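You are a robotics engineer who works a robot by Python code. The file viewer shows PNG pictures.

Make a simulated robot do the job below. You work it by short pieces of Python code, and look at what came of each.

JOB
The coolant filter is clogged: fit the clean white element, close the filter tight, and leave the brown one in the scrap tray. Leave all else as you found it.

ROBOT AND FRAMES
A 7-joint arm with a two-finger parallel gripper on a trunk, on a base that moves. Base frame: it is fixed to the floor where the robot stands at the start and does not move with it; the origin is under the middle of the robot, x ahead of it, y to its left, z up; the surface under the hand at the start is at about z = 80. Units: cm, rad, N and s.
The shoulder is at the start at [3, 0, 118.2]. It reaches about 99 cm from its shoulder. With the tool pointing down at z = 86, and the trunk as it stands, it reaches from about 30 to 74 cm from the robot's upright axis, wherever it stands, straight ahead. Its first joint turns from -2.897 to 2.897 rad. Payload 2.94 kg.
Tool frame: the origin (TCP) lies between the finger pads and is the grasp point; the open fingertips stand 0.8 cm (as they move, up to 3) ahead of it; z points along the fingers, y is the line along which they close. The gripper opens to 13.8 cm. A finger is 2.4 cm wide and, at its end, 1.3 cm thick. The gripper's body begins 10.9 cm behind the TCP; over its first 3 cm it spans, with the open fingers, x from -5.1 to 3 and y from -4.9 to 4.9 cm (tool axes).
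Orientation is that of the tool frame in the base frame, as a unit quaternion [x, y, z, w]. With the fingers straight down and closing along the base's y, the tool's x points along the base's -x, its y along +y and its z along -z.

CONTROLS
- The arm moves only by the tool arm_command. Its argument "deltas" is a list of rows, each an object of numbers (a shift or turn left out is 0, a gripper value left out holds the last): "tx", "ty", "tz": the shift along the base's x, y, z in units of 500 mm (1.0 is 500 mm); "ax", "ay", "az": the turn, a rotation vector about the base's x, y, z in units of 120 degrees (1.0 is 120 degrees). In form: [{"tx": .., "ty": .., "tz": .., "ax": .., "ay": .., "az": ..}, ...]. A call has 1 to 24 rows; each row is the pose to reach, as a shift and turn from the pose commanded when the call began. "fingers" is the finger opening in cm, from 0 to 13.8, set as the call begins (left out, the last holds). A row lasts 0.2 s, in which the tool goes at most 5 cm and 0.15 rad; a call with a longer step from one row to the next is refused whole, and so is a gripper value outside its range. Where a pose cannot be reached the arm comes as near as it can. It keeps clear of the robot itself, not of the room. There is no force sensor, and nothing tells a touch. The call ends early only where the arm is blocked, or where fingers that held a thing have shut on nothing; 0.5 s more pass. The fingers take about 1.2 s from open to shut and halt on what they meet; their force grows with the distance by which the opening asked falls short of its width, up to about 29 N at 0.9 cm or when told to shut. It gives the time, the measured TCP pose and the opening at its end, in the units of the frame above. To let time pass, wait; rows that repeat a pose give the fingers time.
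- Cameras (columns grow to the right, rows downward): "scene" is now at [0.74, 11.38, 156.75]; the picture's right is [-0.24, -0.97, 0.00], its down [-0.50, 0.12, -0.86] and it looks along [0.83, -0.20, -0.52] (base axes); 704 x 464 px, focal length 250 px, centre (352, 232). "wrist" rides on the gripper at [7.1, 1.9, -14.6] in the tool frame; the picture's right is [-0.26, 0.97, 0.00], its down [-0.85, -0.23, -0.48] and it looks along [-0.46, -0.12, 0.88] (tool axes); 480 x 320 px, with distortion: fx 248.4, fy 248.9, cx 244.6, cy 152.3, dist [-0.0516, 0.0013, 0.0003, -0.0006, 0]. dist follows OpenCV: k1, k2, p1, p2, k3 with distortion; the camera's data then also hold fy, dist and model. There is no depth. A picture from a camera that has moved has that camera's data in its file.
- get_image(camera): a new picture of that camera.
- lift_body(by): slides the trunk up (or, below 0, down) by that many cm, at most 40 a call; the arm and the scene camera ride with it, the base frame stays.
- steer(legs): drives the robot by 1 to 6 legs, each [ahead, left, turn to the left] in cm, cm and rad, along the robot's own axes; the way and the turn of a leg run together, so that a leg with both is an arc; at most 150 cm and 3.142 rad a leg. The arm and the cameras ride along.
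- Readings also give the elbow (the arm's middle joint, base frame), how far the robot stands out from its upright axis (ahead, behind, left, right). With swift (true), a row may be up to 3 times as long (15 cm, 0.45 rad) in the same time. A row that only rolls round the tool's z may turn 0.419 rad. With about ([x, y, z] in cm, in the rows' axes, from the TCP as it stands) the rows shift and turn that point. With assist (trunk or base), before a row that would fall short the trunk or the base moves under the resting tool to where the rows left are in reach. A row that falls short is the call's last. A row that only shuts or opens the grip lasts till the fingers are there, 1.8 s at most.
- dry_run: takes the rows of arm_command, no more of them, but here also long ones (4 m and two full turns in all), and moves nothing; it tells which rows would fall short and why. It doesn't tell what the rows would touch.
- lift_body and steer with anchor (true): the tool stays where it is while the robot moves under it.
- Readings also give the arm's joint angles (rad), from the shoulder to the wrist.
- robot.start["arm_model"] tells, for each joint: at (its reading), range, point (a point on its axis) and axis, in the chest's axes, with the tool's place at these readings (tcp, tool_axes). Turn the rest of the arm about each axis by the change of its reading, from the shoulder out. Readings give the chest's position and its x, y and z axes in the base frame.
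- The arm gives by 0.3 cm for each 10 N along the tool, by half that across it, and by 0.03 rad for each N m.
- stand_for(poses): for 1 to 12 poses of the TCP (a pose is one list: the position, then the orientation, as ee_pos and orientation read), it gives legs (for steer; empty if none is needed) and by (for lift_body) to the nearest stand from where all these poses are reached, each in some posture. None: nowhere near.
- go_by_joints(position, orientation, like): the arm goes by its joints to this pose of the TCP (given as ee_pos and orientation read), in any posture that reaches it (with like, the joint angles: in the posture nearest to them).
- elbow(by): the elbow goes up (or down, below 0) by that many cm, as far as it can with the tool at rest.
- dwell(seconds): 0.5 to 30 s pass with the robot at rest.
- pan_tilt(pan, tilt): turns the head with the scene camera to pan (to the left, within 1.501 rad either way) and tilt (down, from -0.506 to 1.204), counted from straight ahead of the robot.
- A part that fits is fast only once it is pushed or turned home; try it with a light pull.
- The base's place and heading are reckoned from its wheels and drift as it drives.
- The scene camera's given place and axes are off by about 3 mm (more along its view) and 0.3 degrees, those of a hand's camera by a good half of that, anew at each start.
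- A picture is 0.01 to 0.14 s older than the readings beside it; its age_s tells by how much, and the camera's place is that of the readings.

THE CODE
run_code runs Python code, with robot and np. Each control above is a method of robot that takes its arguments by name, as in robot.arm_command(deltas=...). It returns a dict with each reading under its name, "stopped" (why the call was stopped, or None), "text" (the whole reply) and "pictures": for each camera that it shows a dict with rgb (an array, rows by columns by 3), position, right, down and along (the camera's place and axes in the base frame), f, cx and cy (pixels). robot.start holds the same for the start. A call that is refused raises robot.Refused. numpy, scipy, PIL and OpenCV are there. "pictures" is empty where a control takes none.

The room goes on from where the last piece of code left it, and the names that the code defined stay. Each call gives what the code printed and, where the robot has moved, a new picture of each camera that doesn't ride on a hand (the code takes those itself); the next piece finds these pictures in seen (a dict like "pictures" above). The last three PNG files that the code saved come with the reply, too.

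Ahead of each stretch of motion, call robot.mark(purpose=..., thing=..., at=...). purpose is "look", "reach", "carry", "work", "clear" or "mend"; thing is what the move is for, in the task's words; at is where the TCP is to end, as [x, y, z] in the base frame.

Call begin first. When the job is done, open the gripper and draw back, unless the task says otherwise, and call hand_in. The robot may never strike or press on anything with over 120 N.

Request:
begin()

```text
The code runs in /workdir/runs/start0.
clock: 0.0
ee_pos: [38.49, -33.56, 112.84]
orientation: [0.0, 1.0, 0.0, 0.0]
finger_gap: 13.8
joint angles: [0.668, 0.349, -0.112, 1.637, 0.042, 1.159, -0.791]
elbow: [14.8, -9.95, 150.97]
trunk travel left (down, up): [-40.3, 5.1]
robot x, y, heading: [-0.01, 0.12, -0.0]
stands out: [43.6, 28.3, 28.3, 42.9]
chest position: [-0.06, 0.02, 118.3]
chest axes: [[1.0, 0.0, 0.0], [0.0, 1.0, 0.0], [0.0, 0.0, 1.0]]
head pan, tilt: [-0.237, 0.543]
at 0 s; pictures: scene
```

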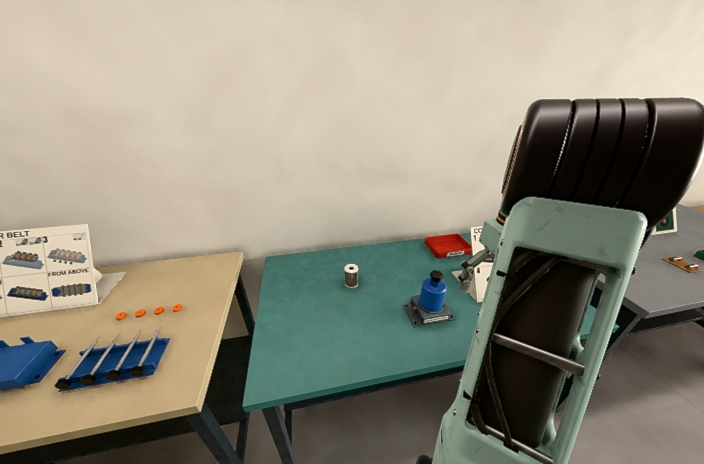

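```python
from PIL import Image
import cv2, json
def save(p,name,scale=1,crop=None):
    im=Image.fromarray(np.asarray(p['rgb']).astype('uint8'))
    if crop: im=im.crop(crop)
    if scale!=1: im=im.resize((int(im.width*scale),int(im.height*scale)),Image.BICUBIC)
    im.save(name)
print({k:v for k,v in robot.start.items() if k!='pictures'})
r=robot.get_image(camera='wrist'); w=r['pictures']['wrist']
print({k:v for k,v in w.items() if k!='rgb'})
s=robot.get_image(camera='scene')['pictures']['scene']
print({k:v for k,v in s.items() if k!='rgb'})
save(w,'w.png',2); save(s,'s.png',5,(320,200,520,350))
s0=s;w0=w
```

```text
{'stopped': None, 'text': 'clock: 0.0\nee_pos: [38.49, -33.56, 112.84]\norientation: [0.0, 1.0, 0.0, 0.0]\nfinger_gap: 13.8\njoint angles: [0.668, 0.349, -0.112, 1.637, 0.042, 1.159, -0.791]\nelbow: [14.8, -9.95, 150.97]\ntrunk travel left (down, up): [-40.3, 5.1]\nrobot x, y, heading: [-0.01, 0.12, -0.0]\nstands out: [43.6, 28.3, 28.3, 42.9]\nchest position: [-0.06, 0.02, 118.3]\nchest axes: [[1.0, 0.0, 0.0], [0.0, 1.0, 0.0], [0.0, 0.0, 1.0]]\nhead pan, tilt: [-0.237, 0.543]', 'clock': 0.0, 'ee_pos': [38.49, -33.56, 112.84], 'orientation': [0.0, 1.0, 0.0, 0.0], 'finger_gap': 13.8, 'joint angles': [0.668, 0.349, -0.112, 1.637, 0.042, 1.159, -0.791], 'elbow': [14.8, -9.95, 150.97], 'trunk travel left (down, up)': [-40.3, 5.1], 'robot x, y, heading': [-0.01, 0.12, -0.0], 'stands out': [43.6, 28.3, 28.3, 42.9], 'chest position': [-0.06, 0.02, 118.3], 'chest axes': [[1.0, 0.0, 0.0], [0.0, 1.0, 0.0], [0.0, 0.0, 1.0]], 'head pan, tilt': [-0.237, 0.543], 'arm_model': {'at': [0.66829, 0.34854, -0.11188, 1.63712, 0.04154, 1.1582, -0.79029], 'range': [[-2.86234, 2.86234], [-1.46608, 2.05949], [-2.56563, 2.56563], [0.03491, 2.56563], [-2.86234, 2.86234], [-2.00713,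 2.00713], [-3.00197, 3.00197]], 'point': [[3.0, 0.0, -14.0], [3.0, 0.0, 0.0], [5.9, -2.29, 10.15], [14.92, -9.9, 32.68], [23.2, -18.06, 31.32], [38.55, -33.55, 21.77], [38.55, -33.55, 14.77]], 'axis': [[0.0, 0.0, -1.0], [0.6197, 0.7849, 0.0], [0.268, -0.2116, 0.9399], [0.6982, 0.7149, -0.0381], [0.6446, -0.651, -0.4009], [0.7105, 0.7037, -0.0001], [0.0, -0.0001, -1.0]], 'slides': [False, False, False, False, False, False, False], 'tcp': [38.55, -33.56, -5.43], 'tool_axes': [[-1.0, 0.0001, 0.0], [0.0001, 1.0, -0.0001], [0.0, -0.0001, -1.0]]}}
{'position': array([ 31.42, -31.59, 127.47]), 'right': array([2.610e-01, 9.654e-01, 8.000e-04]), 'down': array([ 0.8491, -0.2298,  0.4756]), 'along': array([ 0.4593, -0.1234, -0.8797]), 'f': 248.4, 'cx': 244.6, 'cy': 152.3, 'fy': 248.9, 'dist': array([-0.0516,  0.0013,  0.0003, -0.0006,  0.    ]), 'model': 'radial', 'age_s': 0.106}
{'position': array([  0.74,  11.38, 156.75]), 'right': array([-0.2359, -0.9718,  0.    ]), 'down': array([-0.5013,  0.1217, -0.8567]), 'along': array([ 0.8325, -0.2021, -0.5159]), 'f': 249.9, 'cx': 352.0, 'cy': 232.0, 'age_s': 0.102}
at 0 s; pictures: w.png, s.png
```

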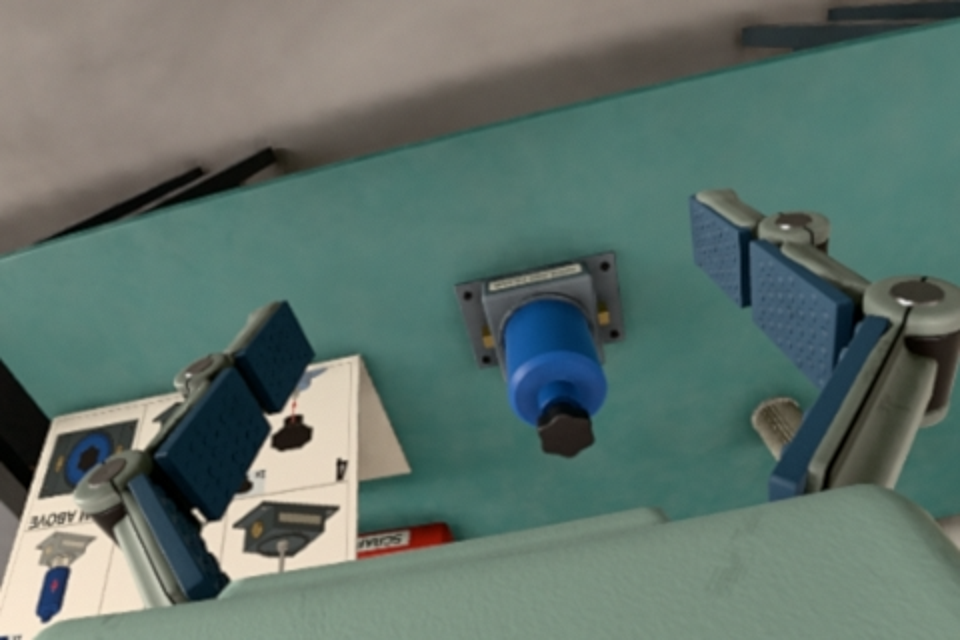

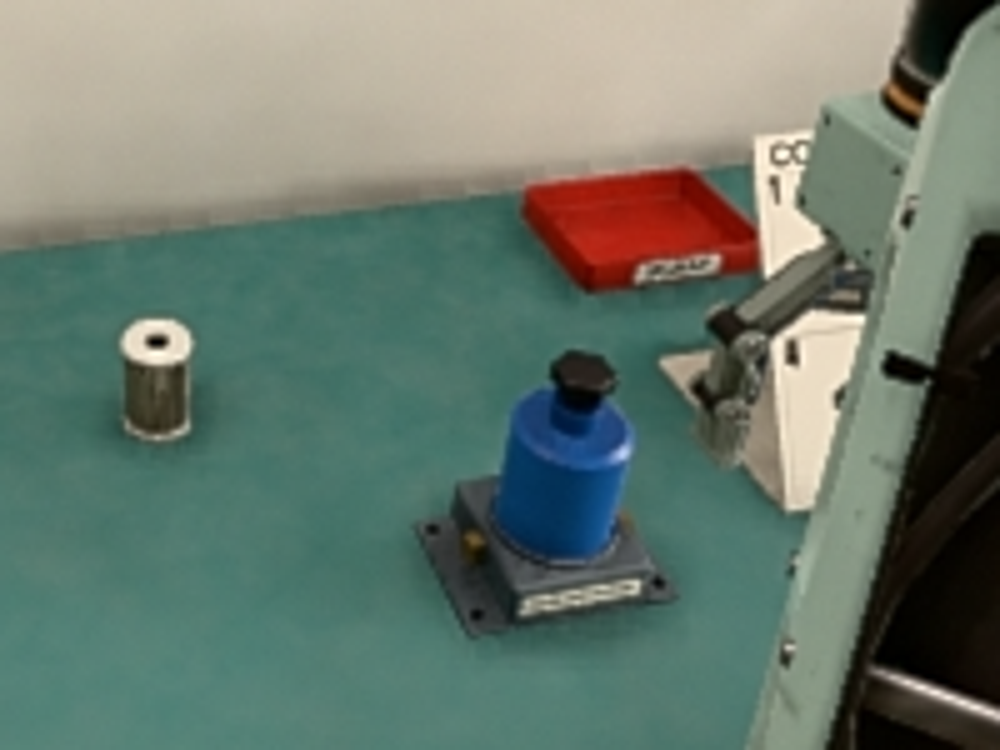

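```python
def ray(p,u,v):
    if 'dist' in p:
        K=np.array([[p['f'],0,p['cx']],[0,p['fy'],p['cy']],[0,0,1]])
        x,y=cv2.undistortPoints(np.array([[[u,v]]],float),K,np.array(p['dist']))[0,0]
    else:
        x=(u-p['cx'])/p['f']; y=(v-p['cy'])/p['f']
    d=np.array(p['along'])+x*np.array(p['right'])+y*np.array(p['down'])
    return np.array(p['position'],float), d/np.linalg.norm(d)
def onz(p,u,v,z):
    o,d=ray(p,u,v); return o+d*(z-o[2])/d[2]
def tri(*obs):
    A=np.zeros((3,3));b=np.zeros(3);R=[]
    for p,u,v in obs:
        o,d=ray(p,u,v); M=np.eye(3)-np.outer(d,d);A+=M;b+=M@o;R.append((o,M))
    X=np.linalg.solve(A,b)
    return X.round(2),[round(float(np.linalg.norm(M@(X-o))),2) for o,M in R]
def proj(p,X):
    X=np.atleast_2d(np.array(X,float))-np.array(p['position'])
    z=X@np.array(p['along']);x=X@np.array(p['right'])/z;y=X@np.array(p['down'])/z
    if 'dist' in p:
        k1,k2,p1,p2,k3=p['dist'];r2=x*x+y*y;k=1+k1*r2+k2*r2*r2
        x,y=x*k+2*p1*x*y+p2*(r2+2*x*x),y*k+p1*(r2+2*y*y)+2*p2*x*y
        return np.c_[x*p['f']+p['cx'],y*p['fy']+p['cy']]
    return np.c_[x*p['f']+p['cx'],y*p['f']+p['cy']]
S=lambda x,y:(s0,320+x/5-.5,200+y/5-.5)
W=lambda x,y:(w0,x/2-.5,y/2-.5)
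print('knob',tri(S(584,372),W(566,436)))
print('plate holes',tri(S(477,615),W(604,265)),tri(S(659,582),W(469,296)),tri(S(433,528),W(614,333)))
print('card corner',tri(S(785,512),W(360,355)),tri(S(659,357),W(410,472)))
print('tray',tri(S(590,292),W(447,523)))
for n,xy in dict(el=(157,428),tr1=(590,292),tr2=(757,272),tr3=(524,212)).items(): print(n,onz(*S(*xy),80))
print('table',[onz(s0,*uv,80).round(1) for uv in [(243,405),(265,257),(460,366),(615,330)]])
im=Image.fromarray(w0['rgb']).crop((0,160,240,320)).rotate(180).resize((1200,800),Image.BICUBIC); im.save('c.png')
```

```text
knob (array([ 58.73, -32.92,  99.27]), [0.21, 0.21])
plate holes (array([ 54.52, -25.53,  81.07]), [0.35, 0.35]) (array([ 53.84, -39.78,  81.68]), [0.18, 0.18]) (array([ 62.88, -25.77,  81.15]), [0.37, 0.37])
card corner (array([ 57.87, -53.68,  81.42]), [0.16, 0.16]) (array([ 77.08, -54.66,  81.22]), [0.37, 0.37])
tray (array([ 86.17, -52.44,  82.58]), [0.27, 0.27])
el [80.6882566  -7.53026977 80.        ]
tr1 [ 89.56621951 -54.87153118  80.        ]
tr2 [ 88.57472459 -73.52982922  80.        ]
tr3 [104.64681604 -55.40309951  80.        ]
table [array([41.5, 32.6, 80. ]), array([111. ,  30.3,  80. ]), array([ 37.1, -32.4,  80. ]), array([ 35.7, -94.7,  80. ])]
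at 0 s; pictures: c.png
```

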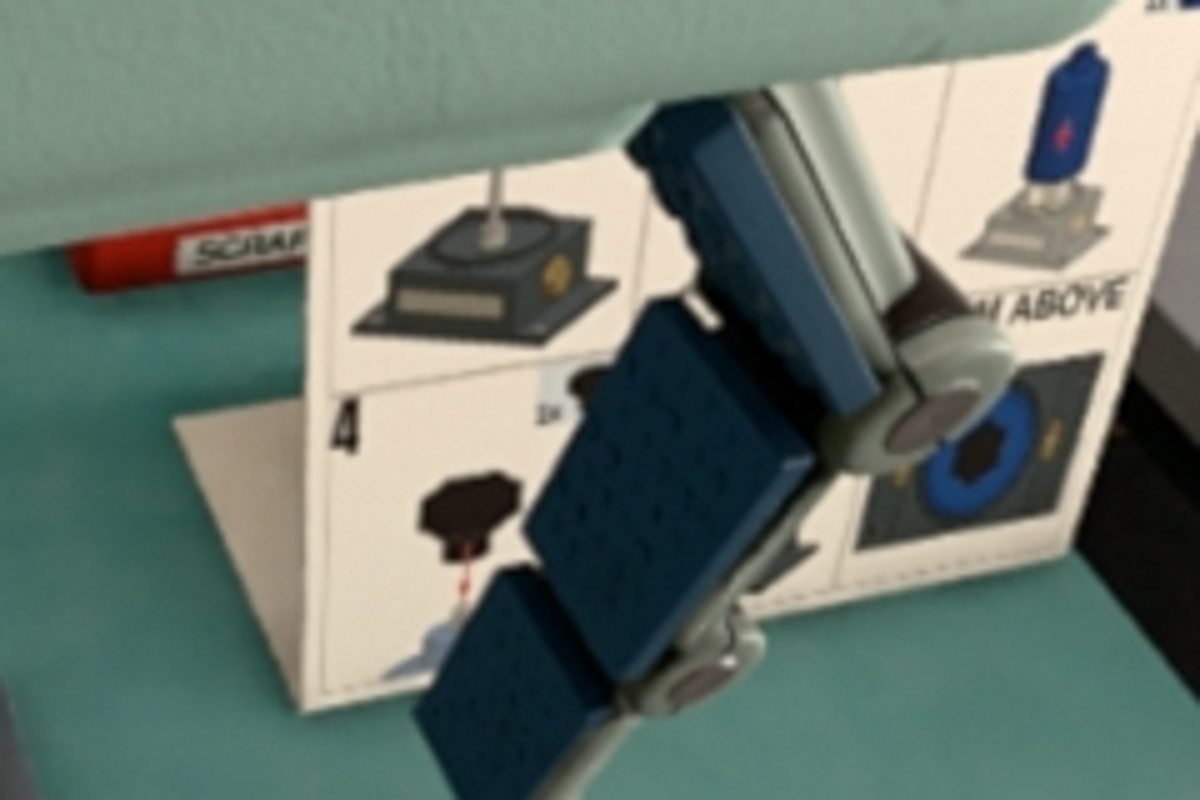

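```python
robot.mark(purpose='look',thing='bench edge and coolant filter',at=[38.5,-33.6,112.8])
r=robot.pan_tilt(pan=-0.237,tilt=1.0)
print(r['text'])
s1=robot.get_image(camera='scene')['pictures']['scene']
print({k:v for k,v in s1.items() if k!='rgb'})
save(s1,'s.png',2)
```

```text
clock: 1.3
ee_pos: [38.49, -33.57, 112.84]
orientation: [0.0, 1.0, 0.0, 0.0]
finger_gap: 13.8
joint angles: [0.668, 0.349, -0.112, 1.637, 0.042, 1.159, -0.791]
elbow: [14.8, -9.95, 150.97]
trunk travel left (down, up): [-40.3, 5.1]
robot x, y, heading: [-0.01, 0.12, -0.0]
stands out: [43.6, 28.3, 28.3, 42.9]
chest position: [-0.06, 0.02, 118.3]
chest axes: [[1.0, 0.0, 0.0], [0.0, 1.0, 0.0], [0.0, 0.0, 1.0]]
head pan, tilt: [-0.237, 1.002]
{'position': array([ -1.24,  11.86, 153.02]), 'right': array([-0.2359, -0.9718,  0.    ]), 'down': array([-0.8185,  0.1986, -0.5391]), 'along': array([ 0.5239, -0.1271, -0.8422]), 'f': 249.9, 'cx': 352.0, 'cy': 232.0, 'age_s': 0.118}
at 1 s; pictures: scene, s.png
```

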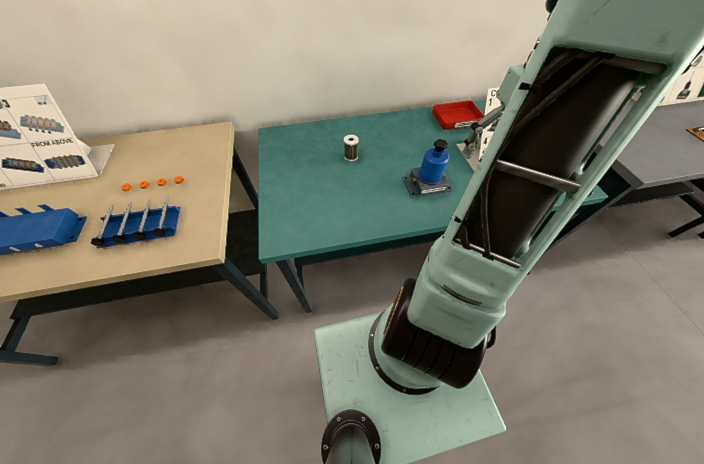

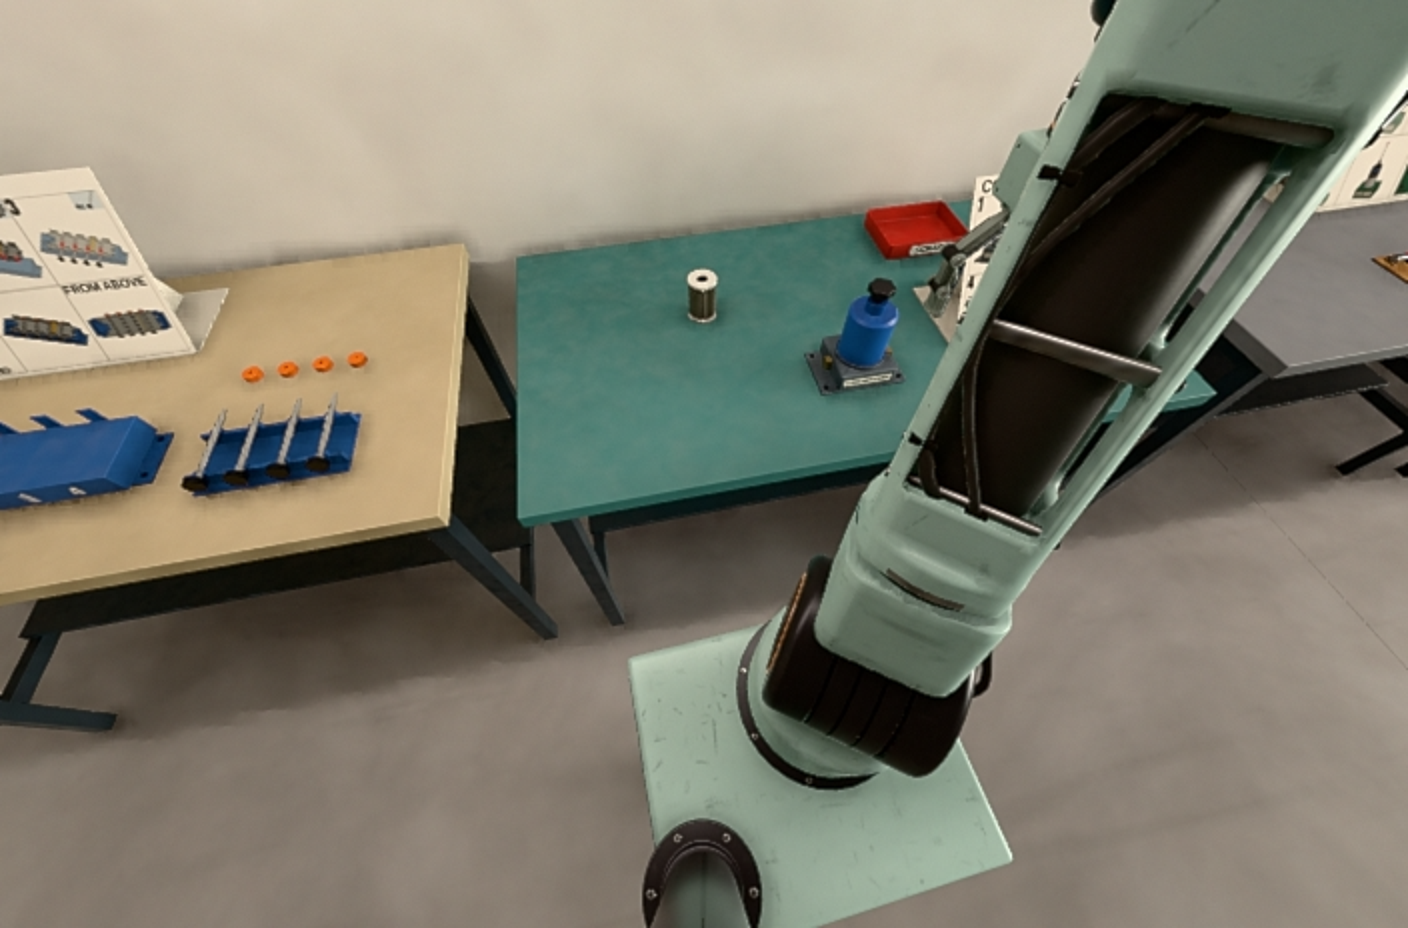

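```python
from scipy.spatial.transform import Rotation as Rot, Slerp
S1=lambda x,y:(s1,x/2-.5,y/2-.5)
print('foot',onz(*S1(618,624),0))
for z in (10,15,20,25,30): print(z,'rail at leg',onz(*S1(603,572),z).round(1),'shelf',onz(*S1(597,531),z).round(1),onz(*S1(865,481),z).round(1))
for z in (95,100,104): print('plate',z,onz(*S1(629,660),z).round(1),onz(*S1(1012,859),z).round(1))
print('edge',[onz(*S1(*xy),81).round(1) for xy in [(519,517),(890,452),(1215,392),(517,258),(960,202)]])
o,d=ray(*S1(976,177)); print('card top',o+d*(-54-o[1])/d[1])
print('el',onz(*S1(703,311),81), 'tray',[onz(*S1(*xy),84).round(1) for xy in [(865,210),(941,201),(889,246)]])
def Rtool(yaw=0,tilt=0,bearing=0):
    # fingers down, closing along y; yaw about base z; tilt outward toward bearing
    R0=Rot.from_quat([0,1,0,0])
    ax=np.array([np.sin(bearing),-np.cos(bearing),0])
    return Rot.from_rotvec(ax*tilt)*Rot.from_rotvec([0,0,yaw])*R0
print(Rtool(0,0.3,0).as_matrix())
for t in (0,0.2,0.35,0.5):
    print(t,robot.stand_for(poses=[[58.5,-33,98]+list(Rtool().as_quat()),[58.5,-33,112]+list(Rtool().as_quat()),[79.5,-7.3,86]+list(Rtool().as_quat()),[93,-60,88]+list(Rtool(-0.3,t,-0.3).as_quat())]))
```

```text
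foot [44.73621515 27.7462878   0.        ]
10 rail at leg [58.  28.8 10. ] shelf [71.9 28.9 10. ] [ 69. -60.  10.]
15 rail at leg [56.  28.3 15. ] shelf [69.3 28.3 15. ] [ 66.6 -57.5  15. ]
20 rail at leg [53.9 27.7 20. ] shelf [66.7 27.8 20. ] [ 64.1 -55.   20. ]
25 rail at leg [51.8 27.1 25. ] shelf [64.2 27.2 25. ] [ 61.6 -52.5  25. ]
30 rail at leg [49.7 26.5 30. ] shelf [61.6 26.6 30. ] [ 59.2 -50.   30. ]
plate 95 [12.  17.3 95. ] [-13.4 -14.1  95. ]
plate 100 [ 10.9  16.8 100. ] [-12.4 -11.9 100. ]
plate 104 [ 10.   16.4 104. ] [-11.5 -10.1 104. ]
edge [array([41. , 32.3, 81. ]), array([ 38.6, -30.9,  81. ]), array([ 36.8, -96.4,  81. ]), array([109.5,  30. ,  81. ]), array([106.3, -81.9,  81. ])]
card top [ 73.1191853  -54.         107.46409079]
el [81.53383776 -7.78353681 81.        ] tray [array([104.1, -53.8,  84. ]), array([103.4, -73.7,  84. ]), array([ 89.4, -53.3,  84. ])]
[[-0.95533649  0.          0.29552021]
 [ 0.          1.          0.        ]
 [-0.29552021  0.         -0.95533649]]
0 {'stopped': None, 'text': 'legs: None\nby: None', 'legs': None, 'by': None, 'pictures': {}}
0.2 {'stopped': None, 'text': 'legs: [[22.5, -37.5, 0.0]]\nby: 0.0', 'legs': [[22.5, -37.5, 0.0]], 'by': 0.0, 'pictures': {}}
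0.35 {'stopped': None, 'text': 'legs: [[22.5, -30.0, 0.0]]\nby: 0.0', 'legs': [[22.5, -30.0, 0.0]], 'by': 0.0, 'pictures': {}}
0.5 {'stopped': None, 'text': 'legs: [[22.5, -30.0, 0.0]]\nby: 0.0', 'legs': [[22.5, -30.0, 0.0]], 'by': 0.0, 'pictures': {}}
at 1 s; pictures: scene
```

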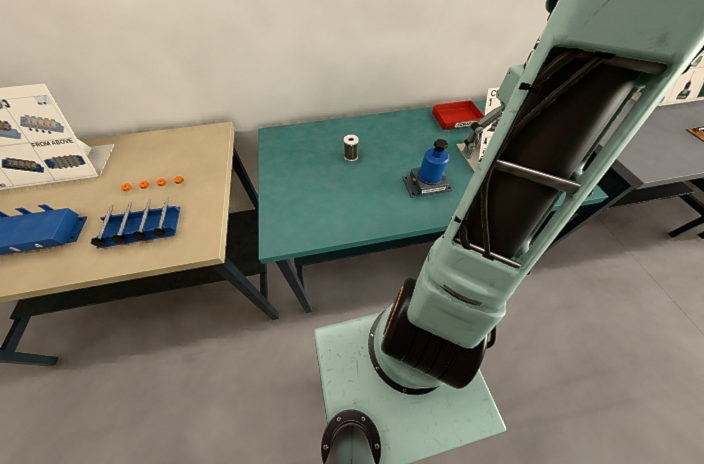

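```python
AM=robot.start['arm_model']
def fk(q,chest):
    T=np.eye(4);pts=[]
    for i in range(7):
        p=np.array(AM['point'][i]);a=np.array(AM['axis'][i]);a=a/np.linalg.norm(a)
        pts.append(T[:3,:3]@p+T[:3,3]+chest)
        R=Rot.from_rotvec(a*(q[i]-AM['at'][i])).as_matrix();M=np.eye(4);M[:3,:3]=R;M[:3,3]=p-R@p
        T=T@M
    pts.append(T[:3,:3]@np.array(AM['tcp'])+T[:3,3]+chest)
    return np.array(pts)
cur={'p':np.array([38.49,-33.56,112.84]),'R':Rtool()}
def row(p,R):
    d=(np.array(p)-cur['p'])/50; a=(R*cur['R'].inv()).as_rotvec()/np.radians(120)
    return dict(tx=float(d[0]),ty=float(d[1]),tz=float(d[2]),ax=float(a[0]),ay=float(a[1]),az=float(a[2]))
for st in ([18,-30,0],[18,-27,0]):
  st=np.array(st)
  for t in (0.3,0.4,0.5):
    b=np.arctan2(-60-st[1],95-st[0]-3)
    P=[([58.5,-33,112],Rtool()),([58.5,-33,100],Rtool()),([58.5,-33,91],Rtool(0,t,0)),([58.5,-33,112],Rtool(0,t,0)),([90,-40,105],Rtool(-.15,t,-.15)),([95,-60,97],Rtool(b,t,b)),([95,-60,88],Rtool(b,t,b))]
    r=robot.dry_run(deltas=[row(np.array(p)-st,R) for p,R in P])
    print(st,t,r['text'])
```

```text
[ 18 -30   0] 0.3 would fall short: row 6, 7 (row 6: the arm is stretched; short by 1.0 cm and 0.017 rad; no clear posture reaches the last pose from here; it does with the base 10.0 cm ahead and 0.0 to the left; it does with the tool turned by [-0.105, -0.244, 0.0] rad about the base axes; with assist the robot looks for a place from which the rows are in reach)
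[ 18 -30   0] 0.4 every row is in reach
[ 18 -30   0] 0.5 would fall short: row 3, 4 (row 3: joint 4 at its end (1 is at the shoulder); short by 1.5 cm and 0.087 rad; another posture of the arm reaches the last pose; with assist the robot looks for a place from which the rows are in reach)
[ 18 -27   0] 0.3 would fall short: row 6, 7 (row 6: the arm is stretched; short by 3.3 cm and 0.035 rad; no clear posture reaches the last pose from here; it does with the base 10.0 cm ahead and 0.0 to the left; it does with the tool turned by [-0.209, -0.471, 0.0] rad about the base axes; with assist the robot looks for a place from which the rows are in reach)
[ 18 -27   0] 0.4 every row is in reach
[ 18 -27   0] 0.5 would fall short: row 3, 4 (row 3: joint 4 at its end (1 is at the shoulder); short by 1.1 cm and 0.07 rad; another posture of the arm reaches the last pose; with assist the robot looks for a place from which the rows are in reach)
at 1 s; pictures: scene
```

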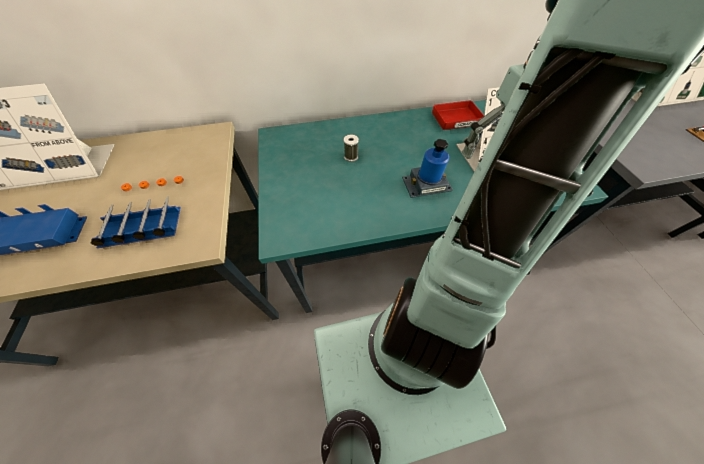

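```python
def pics():
    w=robot.get_image(camera='wrist')['pictures']['wrist']; s=robot.get_image(camera='scene')['pictures']['scene']; return w,s
robot.mark(purpose='reach',thing='coolant filter',at=[57,-63.6,112.8])
r=robot.steer(legs=[[18.5,-30,0]])
print(r['text'])
w2,s2=pics()
Image.fromarray(w2['rgb']).rotate(180).resize((1440,960),Image.BICUBIC).save('w.png')
```

```text
clock: 4.6
ee_pos: [57.29, -63.33, 112.9]
orientation: [-0.002, 1.0, 0.0, 0.0]
finger_gap: 13.8
joint angles: [0.668, 0.349, -0.112, 1.637, 0.042, 1.159, -0.791]
elbow: [33.53, -40.13, 151.06]
trunk travel left (down, up): [-40.3, 5.1]
robot x, y, heading: [18.58, -30.15, 0.007]
stands out: [43.6, 28.3, 28.3, 42.8]
chest position: [18.45, -30.12, 118.24]
chest axes: [[1.0, 0.0076, 0.0002], [-0.0076, 1.0, -0.0002], [-0.0002, 0.0002, 1.0]]
head pan, tilt: [-0.237, 1.002]
at 5 s; pictures: scene, w.png
```

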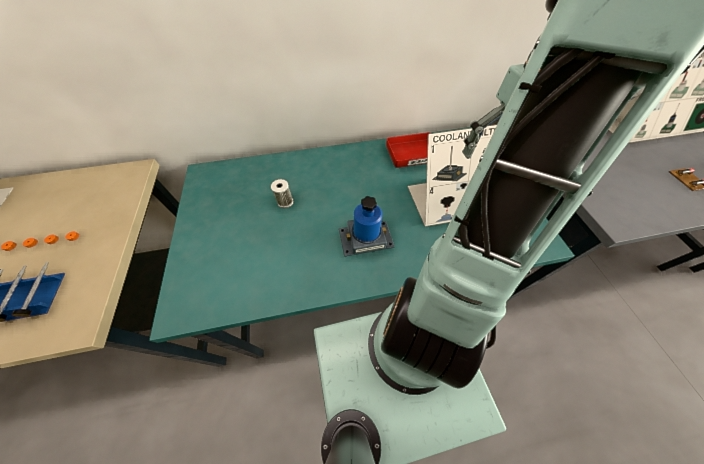

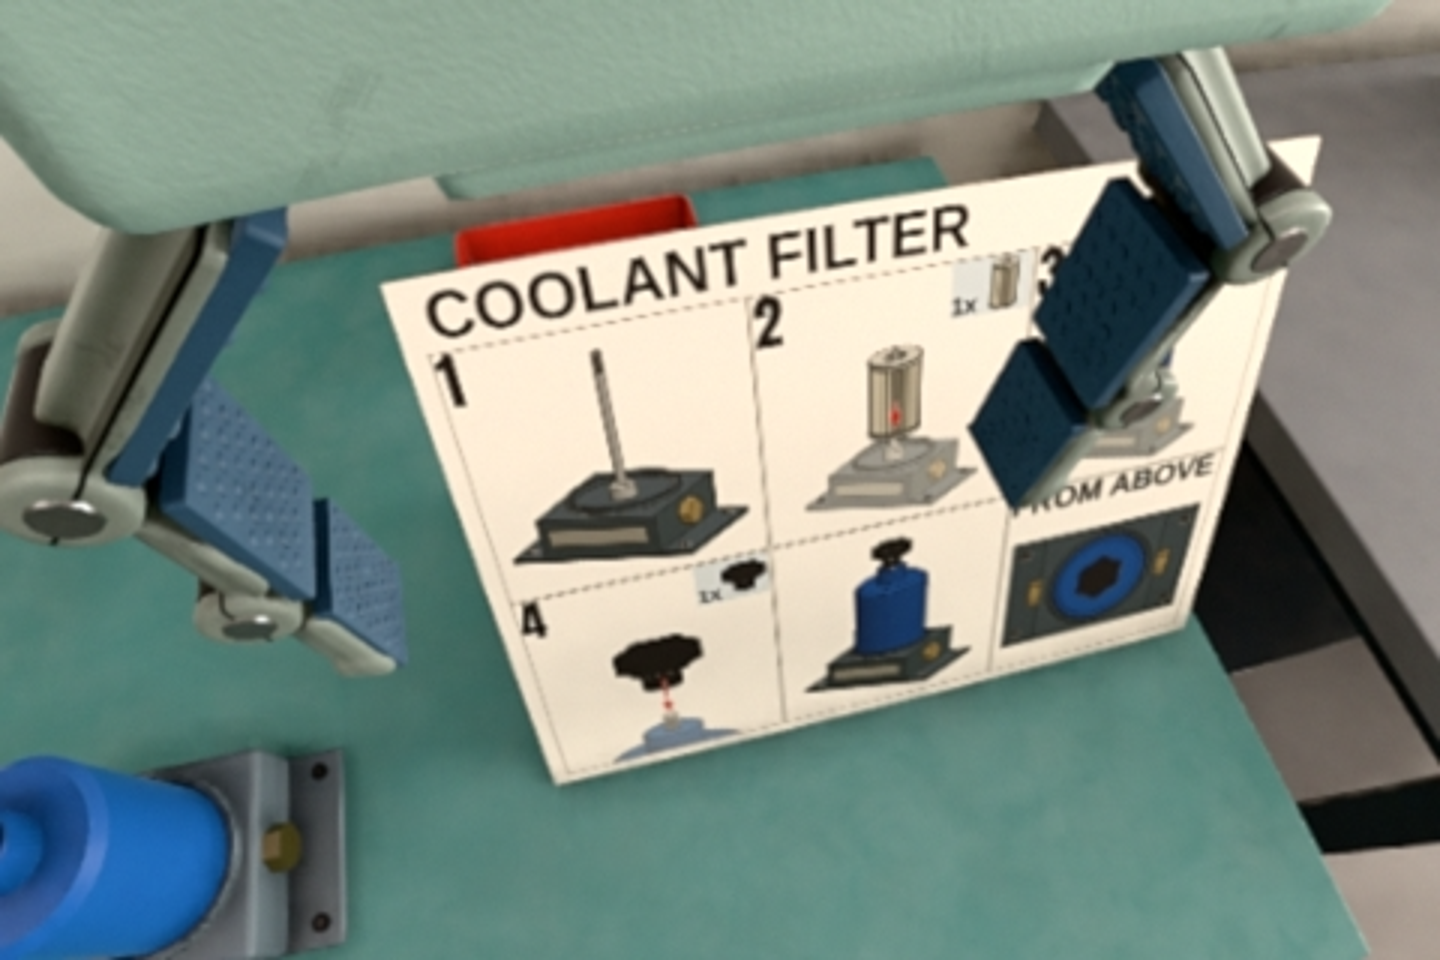

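```python
from PIL import ImageDraw
def zoom(p,c,h=40,k=10,pts=None,gamma=1,lines=None):
    u0,v0=int(round(c[0]-h)),int(round(c[1]-h))
    a=(255*(np.asarray(p['rgb'])/255.)**gamma).astype('uint8')
    im=Image.fromarray(a).crop((u0,v0,u0+2*h,v0+2*h)).resize((2*h*k,2*h*k),Image.BICUBIC)
    d=ImageDraw.Draw(im)
    for u in range((u0//10+1)*10,u0+2*h,10): x=(u-u0+.5)*k; d.line([x,0,x,8],fill='yellow'); d.text((x+2,8),str(u),fill='yellow')
    for v in range((v0//10+1)*10,v0+2*h,10): y=(v-v0+.5)*k; d.line([0,y,8,y],fill='yellow'); d.text((10,y-5),str(v),fill='yellow')
    if pts is not None:
        for u,v in pts:
            x,y=(u-u0+.5)*k,(v-v0+.5)*k; d.ellipse([x-1,y-1,x+1,y+1],fill='red')
    return im
def side(ims,name):
    W_=sum(i.width for i in ims);H=max(i.height for i in ims);o=Image.new('RGB',(W_,H));x=0
    for i in ims:o.paste(i,(x,0));x+=i.width
    o.save(name)
zoom(w0,(272,178),60,8,gamma=.7).save('a.png')
side([zoom(s2,(367,226),35,10,gamma=.7),zoom(s0,(430,298),35,10,gamma=.7)],'b.png')
side([zoom(s2,(282,193),20,16,gamma=.8),zoom(s1,(351,148),20,16,gamma=.8)],'c.png')
```

```text
at 5 s; pictures: a.png, b.png, c.png
```

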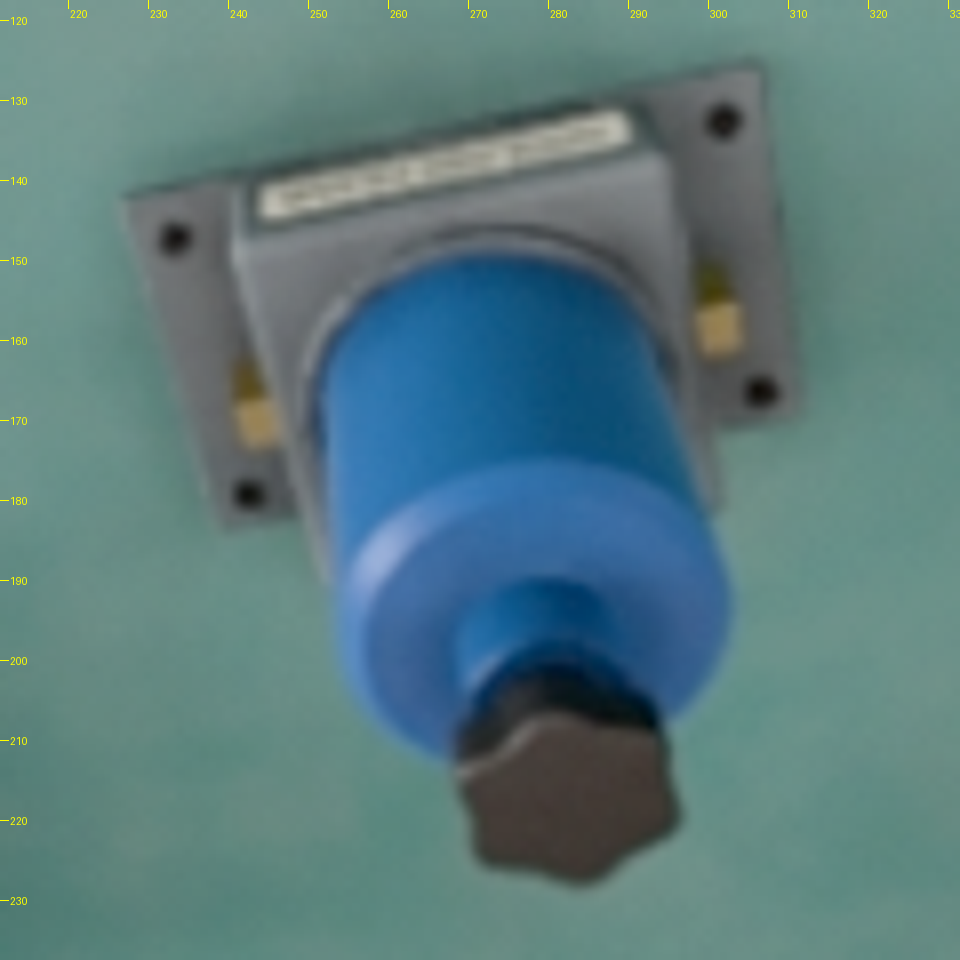

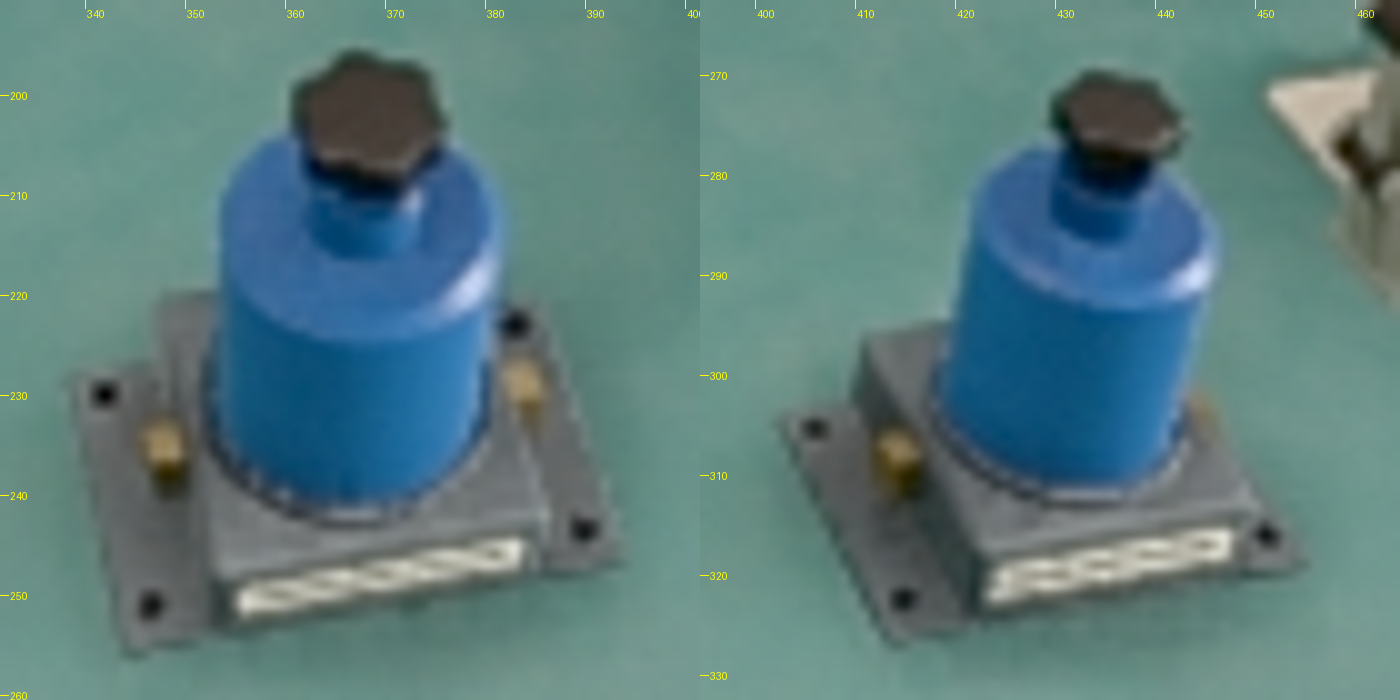

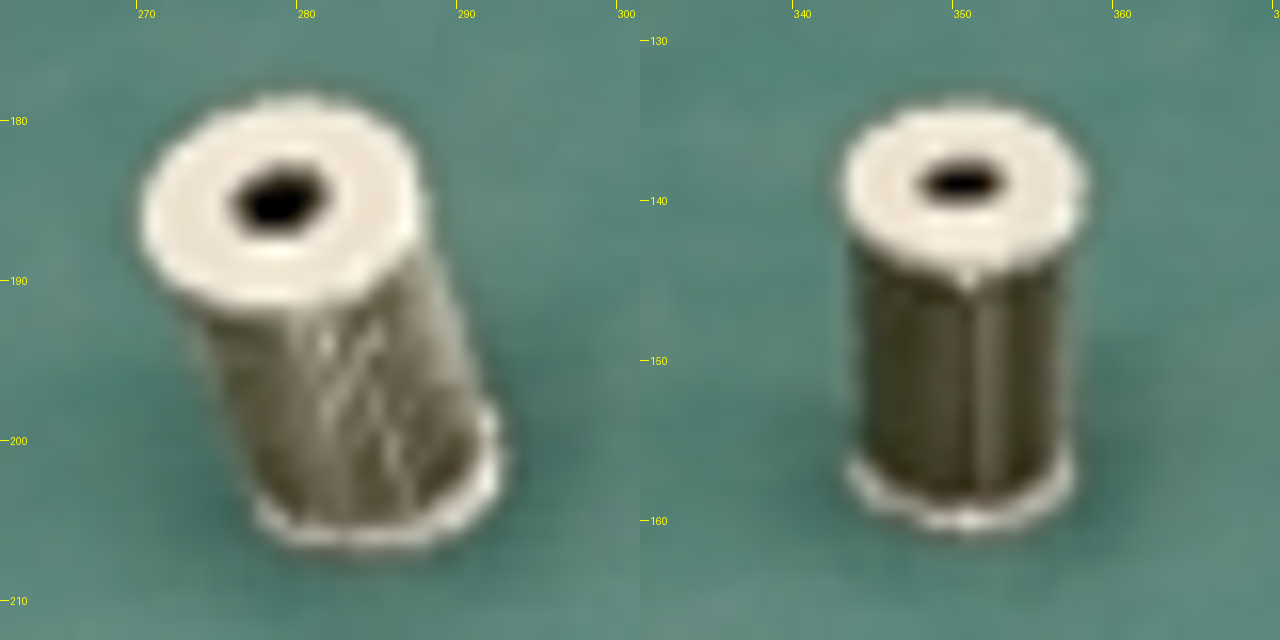

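```python
A=lambda x,y:(w0,212+x/8-.5,118+y/8-.5)
B=lambda x,y:(s2,332+x/10-.5,191+y/10-.5)
C=lambda x,y:(s0,395+(x-700)/10-.5,263+y/10-.5)
D=lambda x,y:(w2,479-(x/3-.5),319-(y/3-.5))
holes={'NL':[A(724,120),B(151,605),C(904,599)],'NR':[A(176,238),B(584,529),C(1266,535),D(321,922)],'FL':[A(761,392),B(104,394),C(815,428)],'FR':[A(248,494),B(516,324),D(320,772)]}
for k,v in holes.items(): print(k,tri(*v),[onz(*o,81.3).round(2)[:2] for o in v])
kn=[A(570,798),B(368,114),C(1117,115)]
print(tri(*kn),tri(kn[0],kn[2]),[onz(*o,99.3).round(2) for o in kn])
lob=np.array([onz(*A(*xy),99.3) for xy in [(556,712),(662,730),(682,818),(584,887),(478,864),(458,777)]])
c=lob.mean(0);print(c,np.linalg.norm(lob-c,axis=1),np.degrees(np.arctan2(*(lob-c)[:,1::-1].T)))
e=[(s2,262+280/16-.5,173+201/16-.5),(s1,331+(961-640)/16-.5,128+183/16-.5),S(157,342)]
print(tri(*e),[onz(*o,89).round(2) for o in e])
print('card top',tri(D(382,284),(s2,428,132.5)),tri(D(558,785),(s2,425,226)))
```

```text
NL (array([ 54.75, -25.44,  81.19]), [0.49, 0.38, 0.11]) [array([ 54.17, -25.61]), array([ 55.1 , -25.34]), array([ 54.81, -25.41])]
NR (array([ 54.38, -40.14,  80.87]), [0.37, 0.43, 0.17, 0.27]) [array([ 53.76, -39.99]), array([ 54.61, -39.91]), array([ 54.28, -39.92]), array([ 54.14, -40.55])]
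FL (array([ 63.25, -25.71,  80.98]), [0.47, 0.38, 0.13]) [array([ 62.48, -25.88]), array([ 63.45, -25.55]), array([ 63.14, -25.64])]
FR (array([ 62.78, -40.4 ,  80.69]), [0.3, 0.56, 0.26]) [array([ 62.03, -40.31]), array([ 63.03, -40.14]), array([ 62.37, -40.81])]
(array([ 58.95, -32.86,  99.19]), [0.35, 0.3, 0.14]) (array([ 58.71, -32.88,  99.25]), [0.21, 0.21]) [array([ 58.37, -32.88,  99.3 ]), array([ 59.21, -32.73,  99.3 ]), array([ 58.96, -32.94,  99.3 ])]
[ 58.40601256 -32.89154382  99.3       ] [2.17729924 2.31625121 2.232143   2.31515078 2.32999454 2.21755596] [ 175.94283857  121.91520708   62.29742057   -3.8777964   -60.14365373
 -120.06951112]
(array([80.94, -7.54, 89.53]), [0.06, 0.05, 0.08]) [array([81.55, -7.42, 89.  ]), array([81.61, -7.65, 89.  ]), array([81.48, -7.74, 89.  ])]
card top (array([ 74.2 , -54.65, 106.59]), [0.49, 0.49]) (array([ 58.58, -54.38,  80.55]), [0.33, 0.33])
at 5 s; pictures: none, as the robot has not moved
```

```python
cur={'p':np.array([57.27,-63.38,112.86]),'R':Rtool(0.006),'yaw':0.006}
def ease(n,a=0.25):
    # trapezoid speed profile, n samples ending at 1
    t=np.arange(1,n+1)/n; v=1/(1-a)
    return np.where(t<a,v*t*t/(2*a),np.where(t>1-a,1-v*(1-t)**2/(2*a),v*(t-a/2)))
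for y in (-3.15,-3.12,-3.08):
    rows=[row(cur['p']+(np.array([58.8,-32.9,105])-cur['p'])*s,Rtool(cur['yaw']+(y-cur['yaw'])*s)) for s in ease(24,.1)]
    rows[-1]=row([58.8,-32.9,100],Rtool(y))
    try: print(y,robot.dry_run(deltas=rows)['text'])
    except Exception as e: print(y,e)
```

```text
-3.15 every row is in reach
-3.12 every row is in reach
-3.08 every row is in reach
at 5 s; pictures: scene
```

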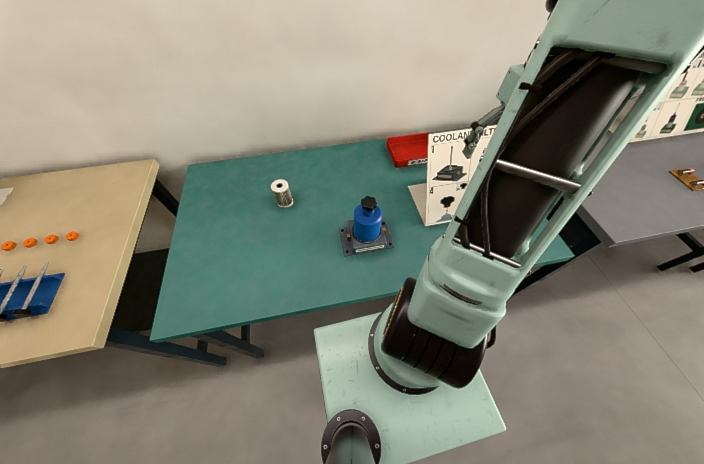

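```python
LOG=[]
def send(poses,fingers=None,quiet=False,**kw):
    # poses: list of (p,R)
    rows=[row(p,R) for p,R in poses]
    if fingers is not None: kw['fingers']=fingers
    r=robot.arm_command(deltas=rows,**kw)
    cur['p']=np.array(poses[-1][0],float);cur['R']=poses[-1][1]
    e=(Rot.from_quat(r['orientation'])*cur['R'].inv()).as_rotvec()
    print('t',r['clock'],'ee',r['ee_pos'],'err',(np.array(r['ee_pos'])-cur['p']).round(2),e.round(3),'gap',r['finger_gap'],'q',r['joint angles'],'stopped',r['stopped'])
    if r['stopped'] or 'short' in r['text']: print(r['text'])
    LOG.append(r); return r
y=-3.15; tgt=np.array([58.8,-32.9,105])
robot.mark(purpose='reach',thing='filter knob',at=[58.8,-32.9,100.2])
r=send([(cur['p']+(tgt-cur['p'])*s,Rtool(cur['yaw']+(y-cur['yaw'])*s)) for s in ease(24,.1)],fingers=6.5); cur['yaw']=y
print(r['text'])
w3,s3=pics()
save(w3,'w.png',3); zoom(s3,(370,200),60,7).save('s.png')
```

```text
t 9.7 ee [58.74, -32.89, 105.03] err [-0.06  0.01  0.03] [-0.002 -0.002  0.   ] gap 6.41 q [-0.178, 0.169, -0.279, 2.145, 0.059, 0.834, 3.019] stopped None
clock: 9.7
ee_pos: [58.74, -32.89, 105.03]
orientation: [1.0, -0.004, 0.001, 0.001]
finger_gap: 6.41
joint angles: [-0.178, 0.169, -0.279, 2.145, 0.059, 0.834, 3.019]
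elbow: [30.96, -29.15, 153.36]
joints allow a turn about the tool's z of: [0.0, -6.109]
trunk travel left (down, up): [-40.3, 5.1]
robot x, y, heading: [18.6, -30.17, 0.007]
stands out: [50.0, 28.3, 28.3, 28.3]
chest position: [18.48, -30.17, 118.24]
chest axes: [[1.0, 0.0076, 0.0001], [-0.0076, 1.0, 0.0001], [-0.0001, -0.0001, 1.0]]
head pan, tilt: [-0.237, 1.002]
at 10 s; pictures: scene, w.png, s.png
```

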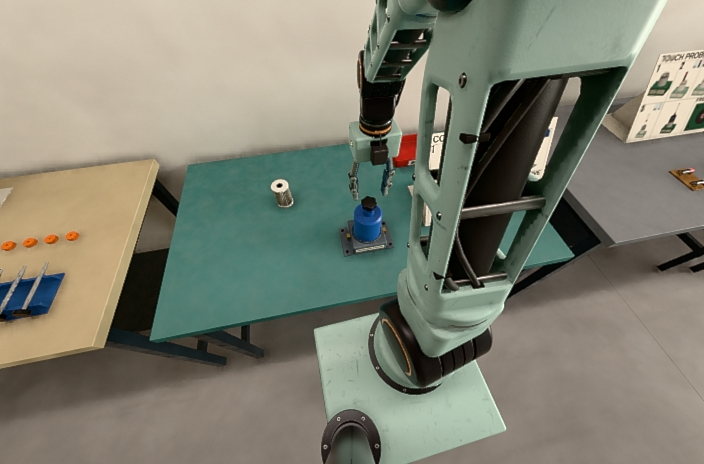

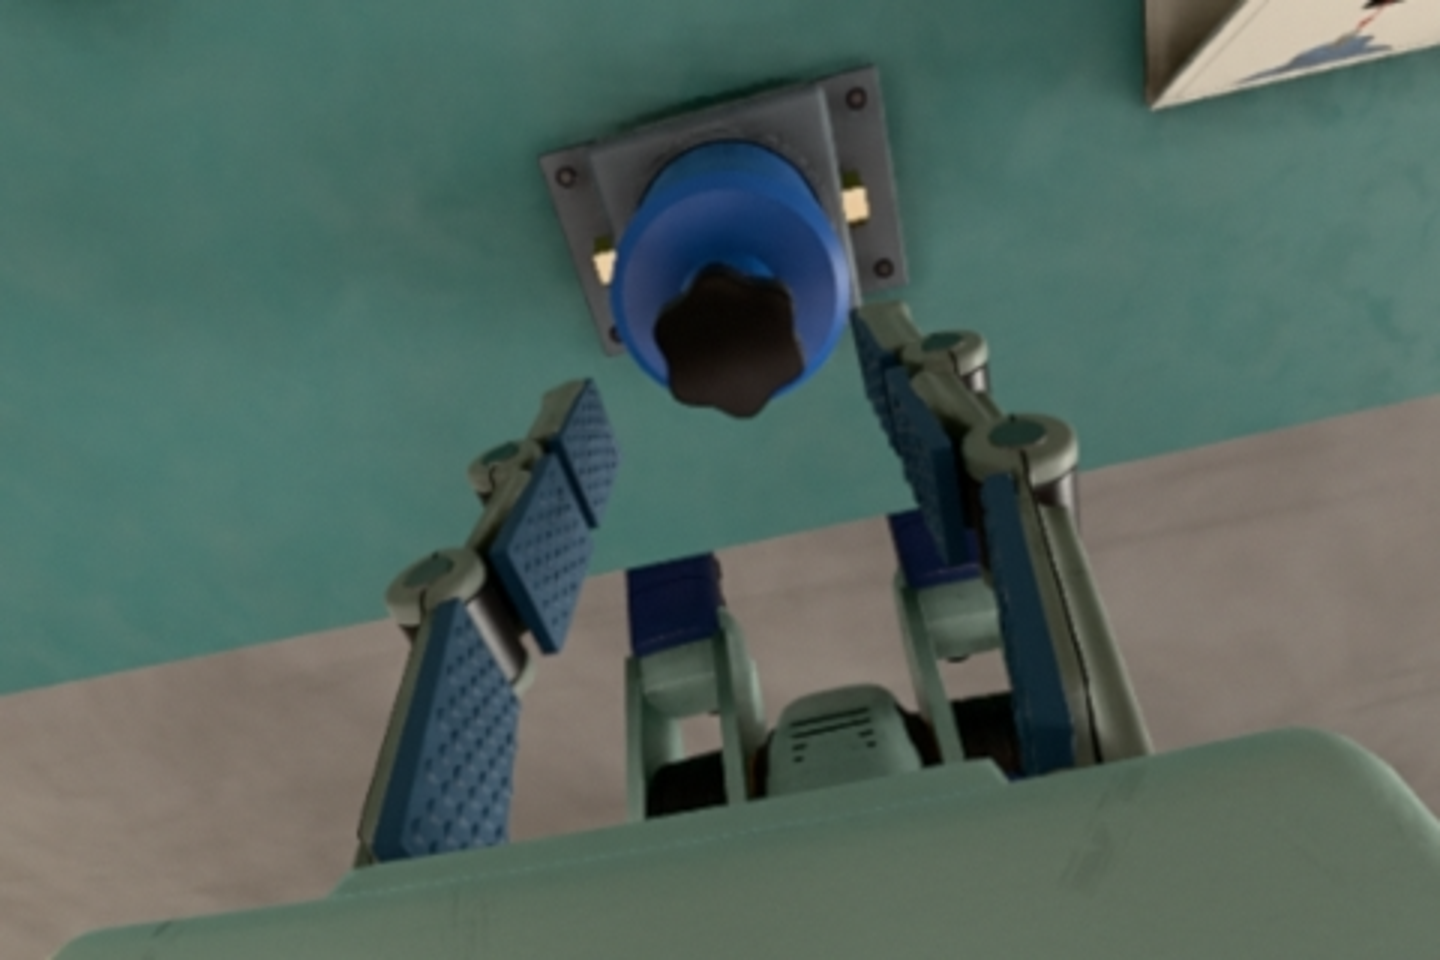

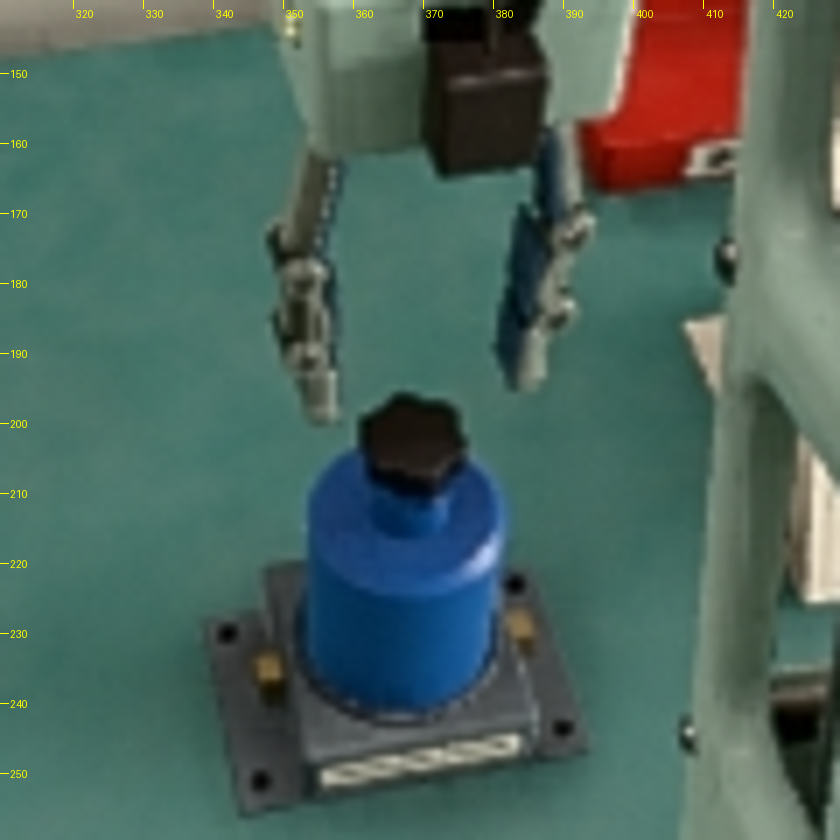

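```python
zoom(w3,(243,85),70,7,gamma=.55).save('a.png')
side([zoom(w3,(188,165),50,7,gamma=.7),zoom(w3,(305,140),50,7,gamma=.7)],'b.png')
print({k:v for k,v in w3.items() if k!='rgb'})
print({k:v for k,v in w2.items() if k!='rgb'})
print({k:v for k,v in s2.items() if k!='rgb'})
print({k:v for k,v in s3.items() if k!='rgb'})
```

```text
{'position': array([ 65.77, -34.95, 119.59]), 'right': array([-0.2712, -0.9625,  0.0023]), 'down': array([-0.8472,  0.2398,  0.474 ]), 'along': array([-0.4569,  0.1267, -0.8805]), 'f': 248.4, 'cx': 244.6, 'cy': 152.3, 'fy': 248.9, 'dist': array([-0.0516,  0.0013,  0.0003, -0.0006,  0.    ]), 'model': 'radial', 'age_s': 0.125}
{'position': array([ 50.11, -61.58, 127.54]), 'right': array([0.2548, 0.967 , 0.0012]), 'down': array([ 0.8504, -0.2247,  0.4756]), 'along': array([ 0.4602, -0.1201, -0.8796]), 'f': 248.4, 'cx': 244.6, 'cy': 152.3, 'fy': 248.9, 'dist': array([-0.0516,  0.0013,  0.0003, -0.0006,  0.    ]), 'model': 'radial', 'age_s': 0.106}
{'position': array([ 17.14, -18.22, 153.01]), 'right': array([-2.284e-01, -9.736e-01,  1.000e-04]), 'down': array([-0.8199,  0.1923, -0.5392]), 'along': array([ 0.5249, -0.1233, -0.8422]), 'f': 249.9, 'cx': 352.0, 'cy': 232.0, 'age_s': 0.102}
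{'position': array([ 17.18, -18.28, 153.02]), 'right': array([-2.285e-01, -9.736e-01, -1.000e-04]), 'down': array([-0.82  ,  0.1925, -0.5391]), 'along': array([ 0.5248, -0.1231, -0.8423]), 'f': 249.9, 'cx': 352.0, 'cy': 232.0, 'age_s': 0.121}
at 10 s; pictures: a.png, b.png
```

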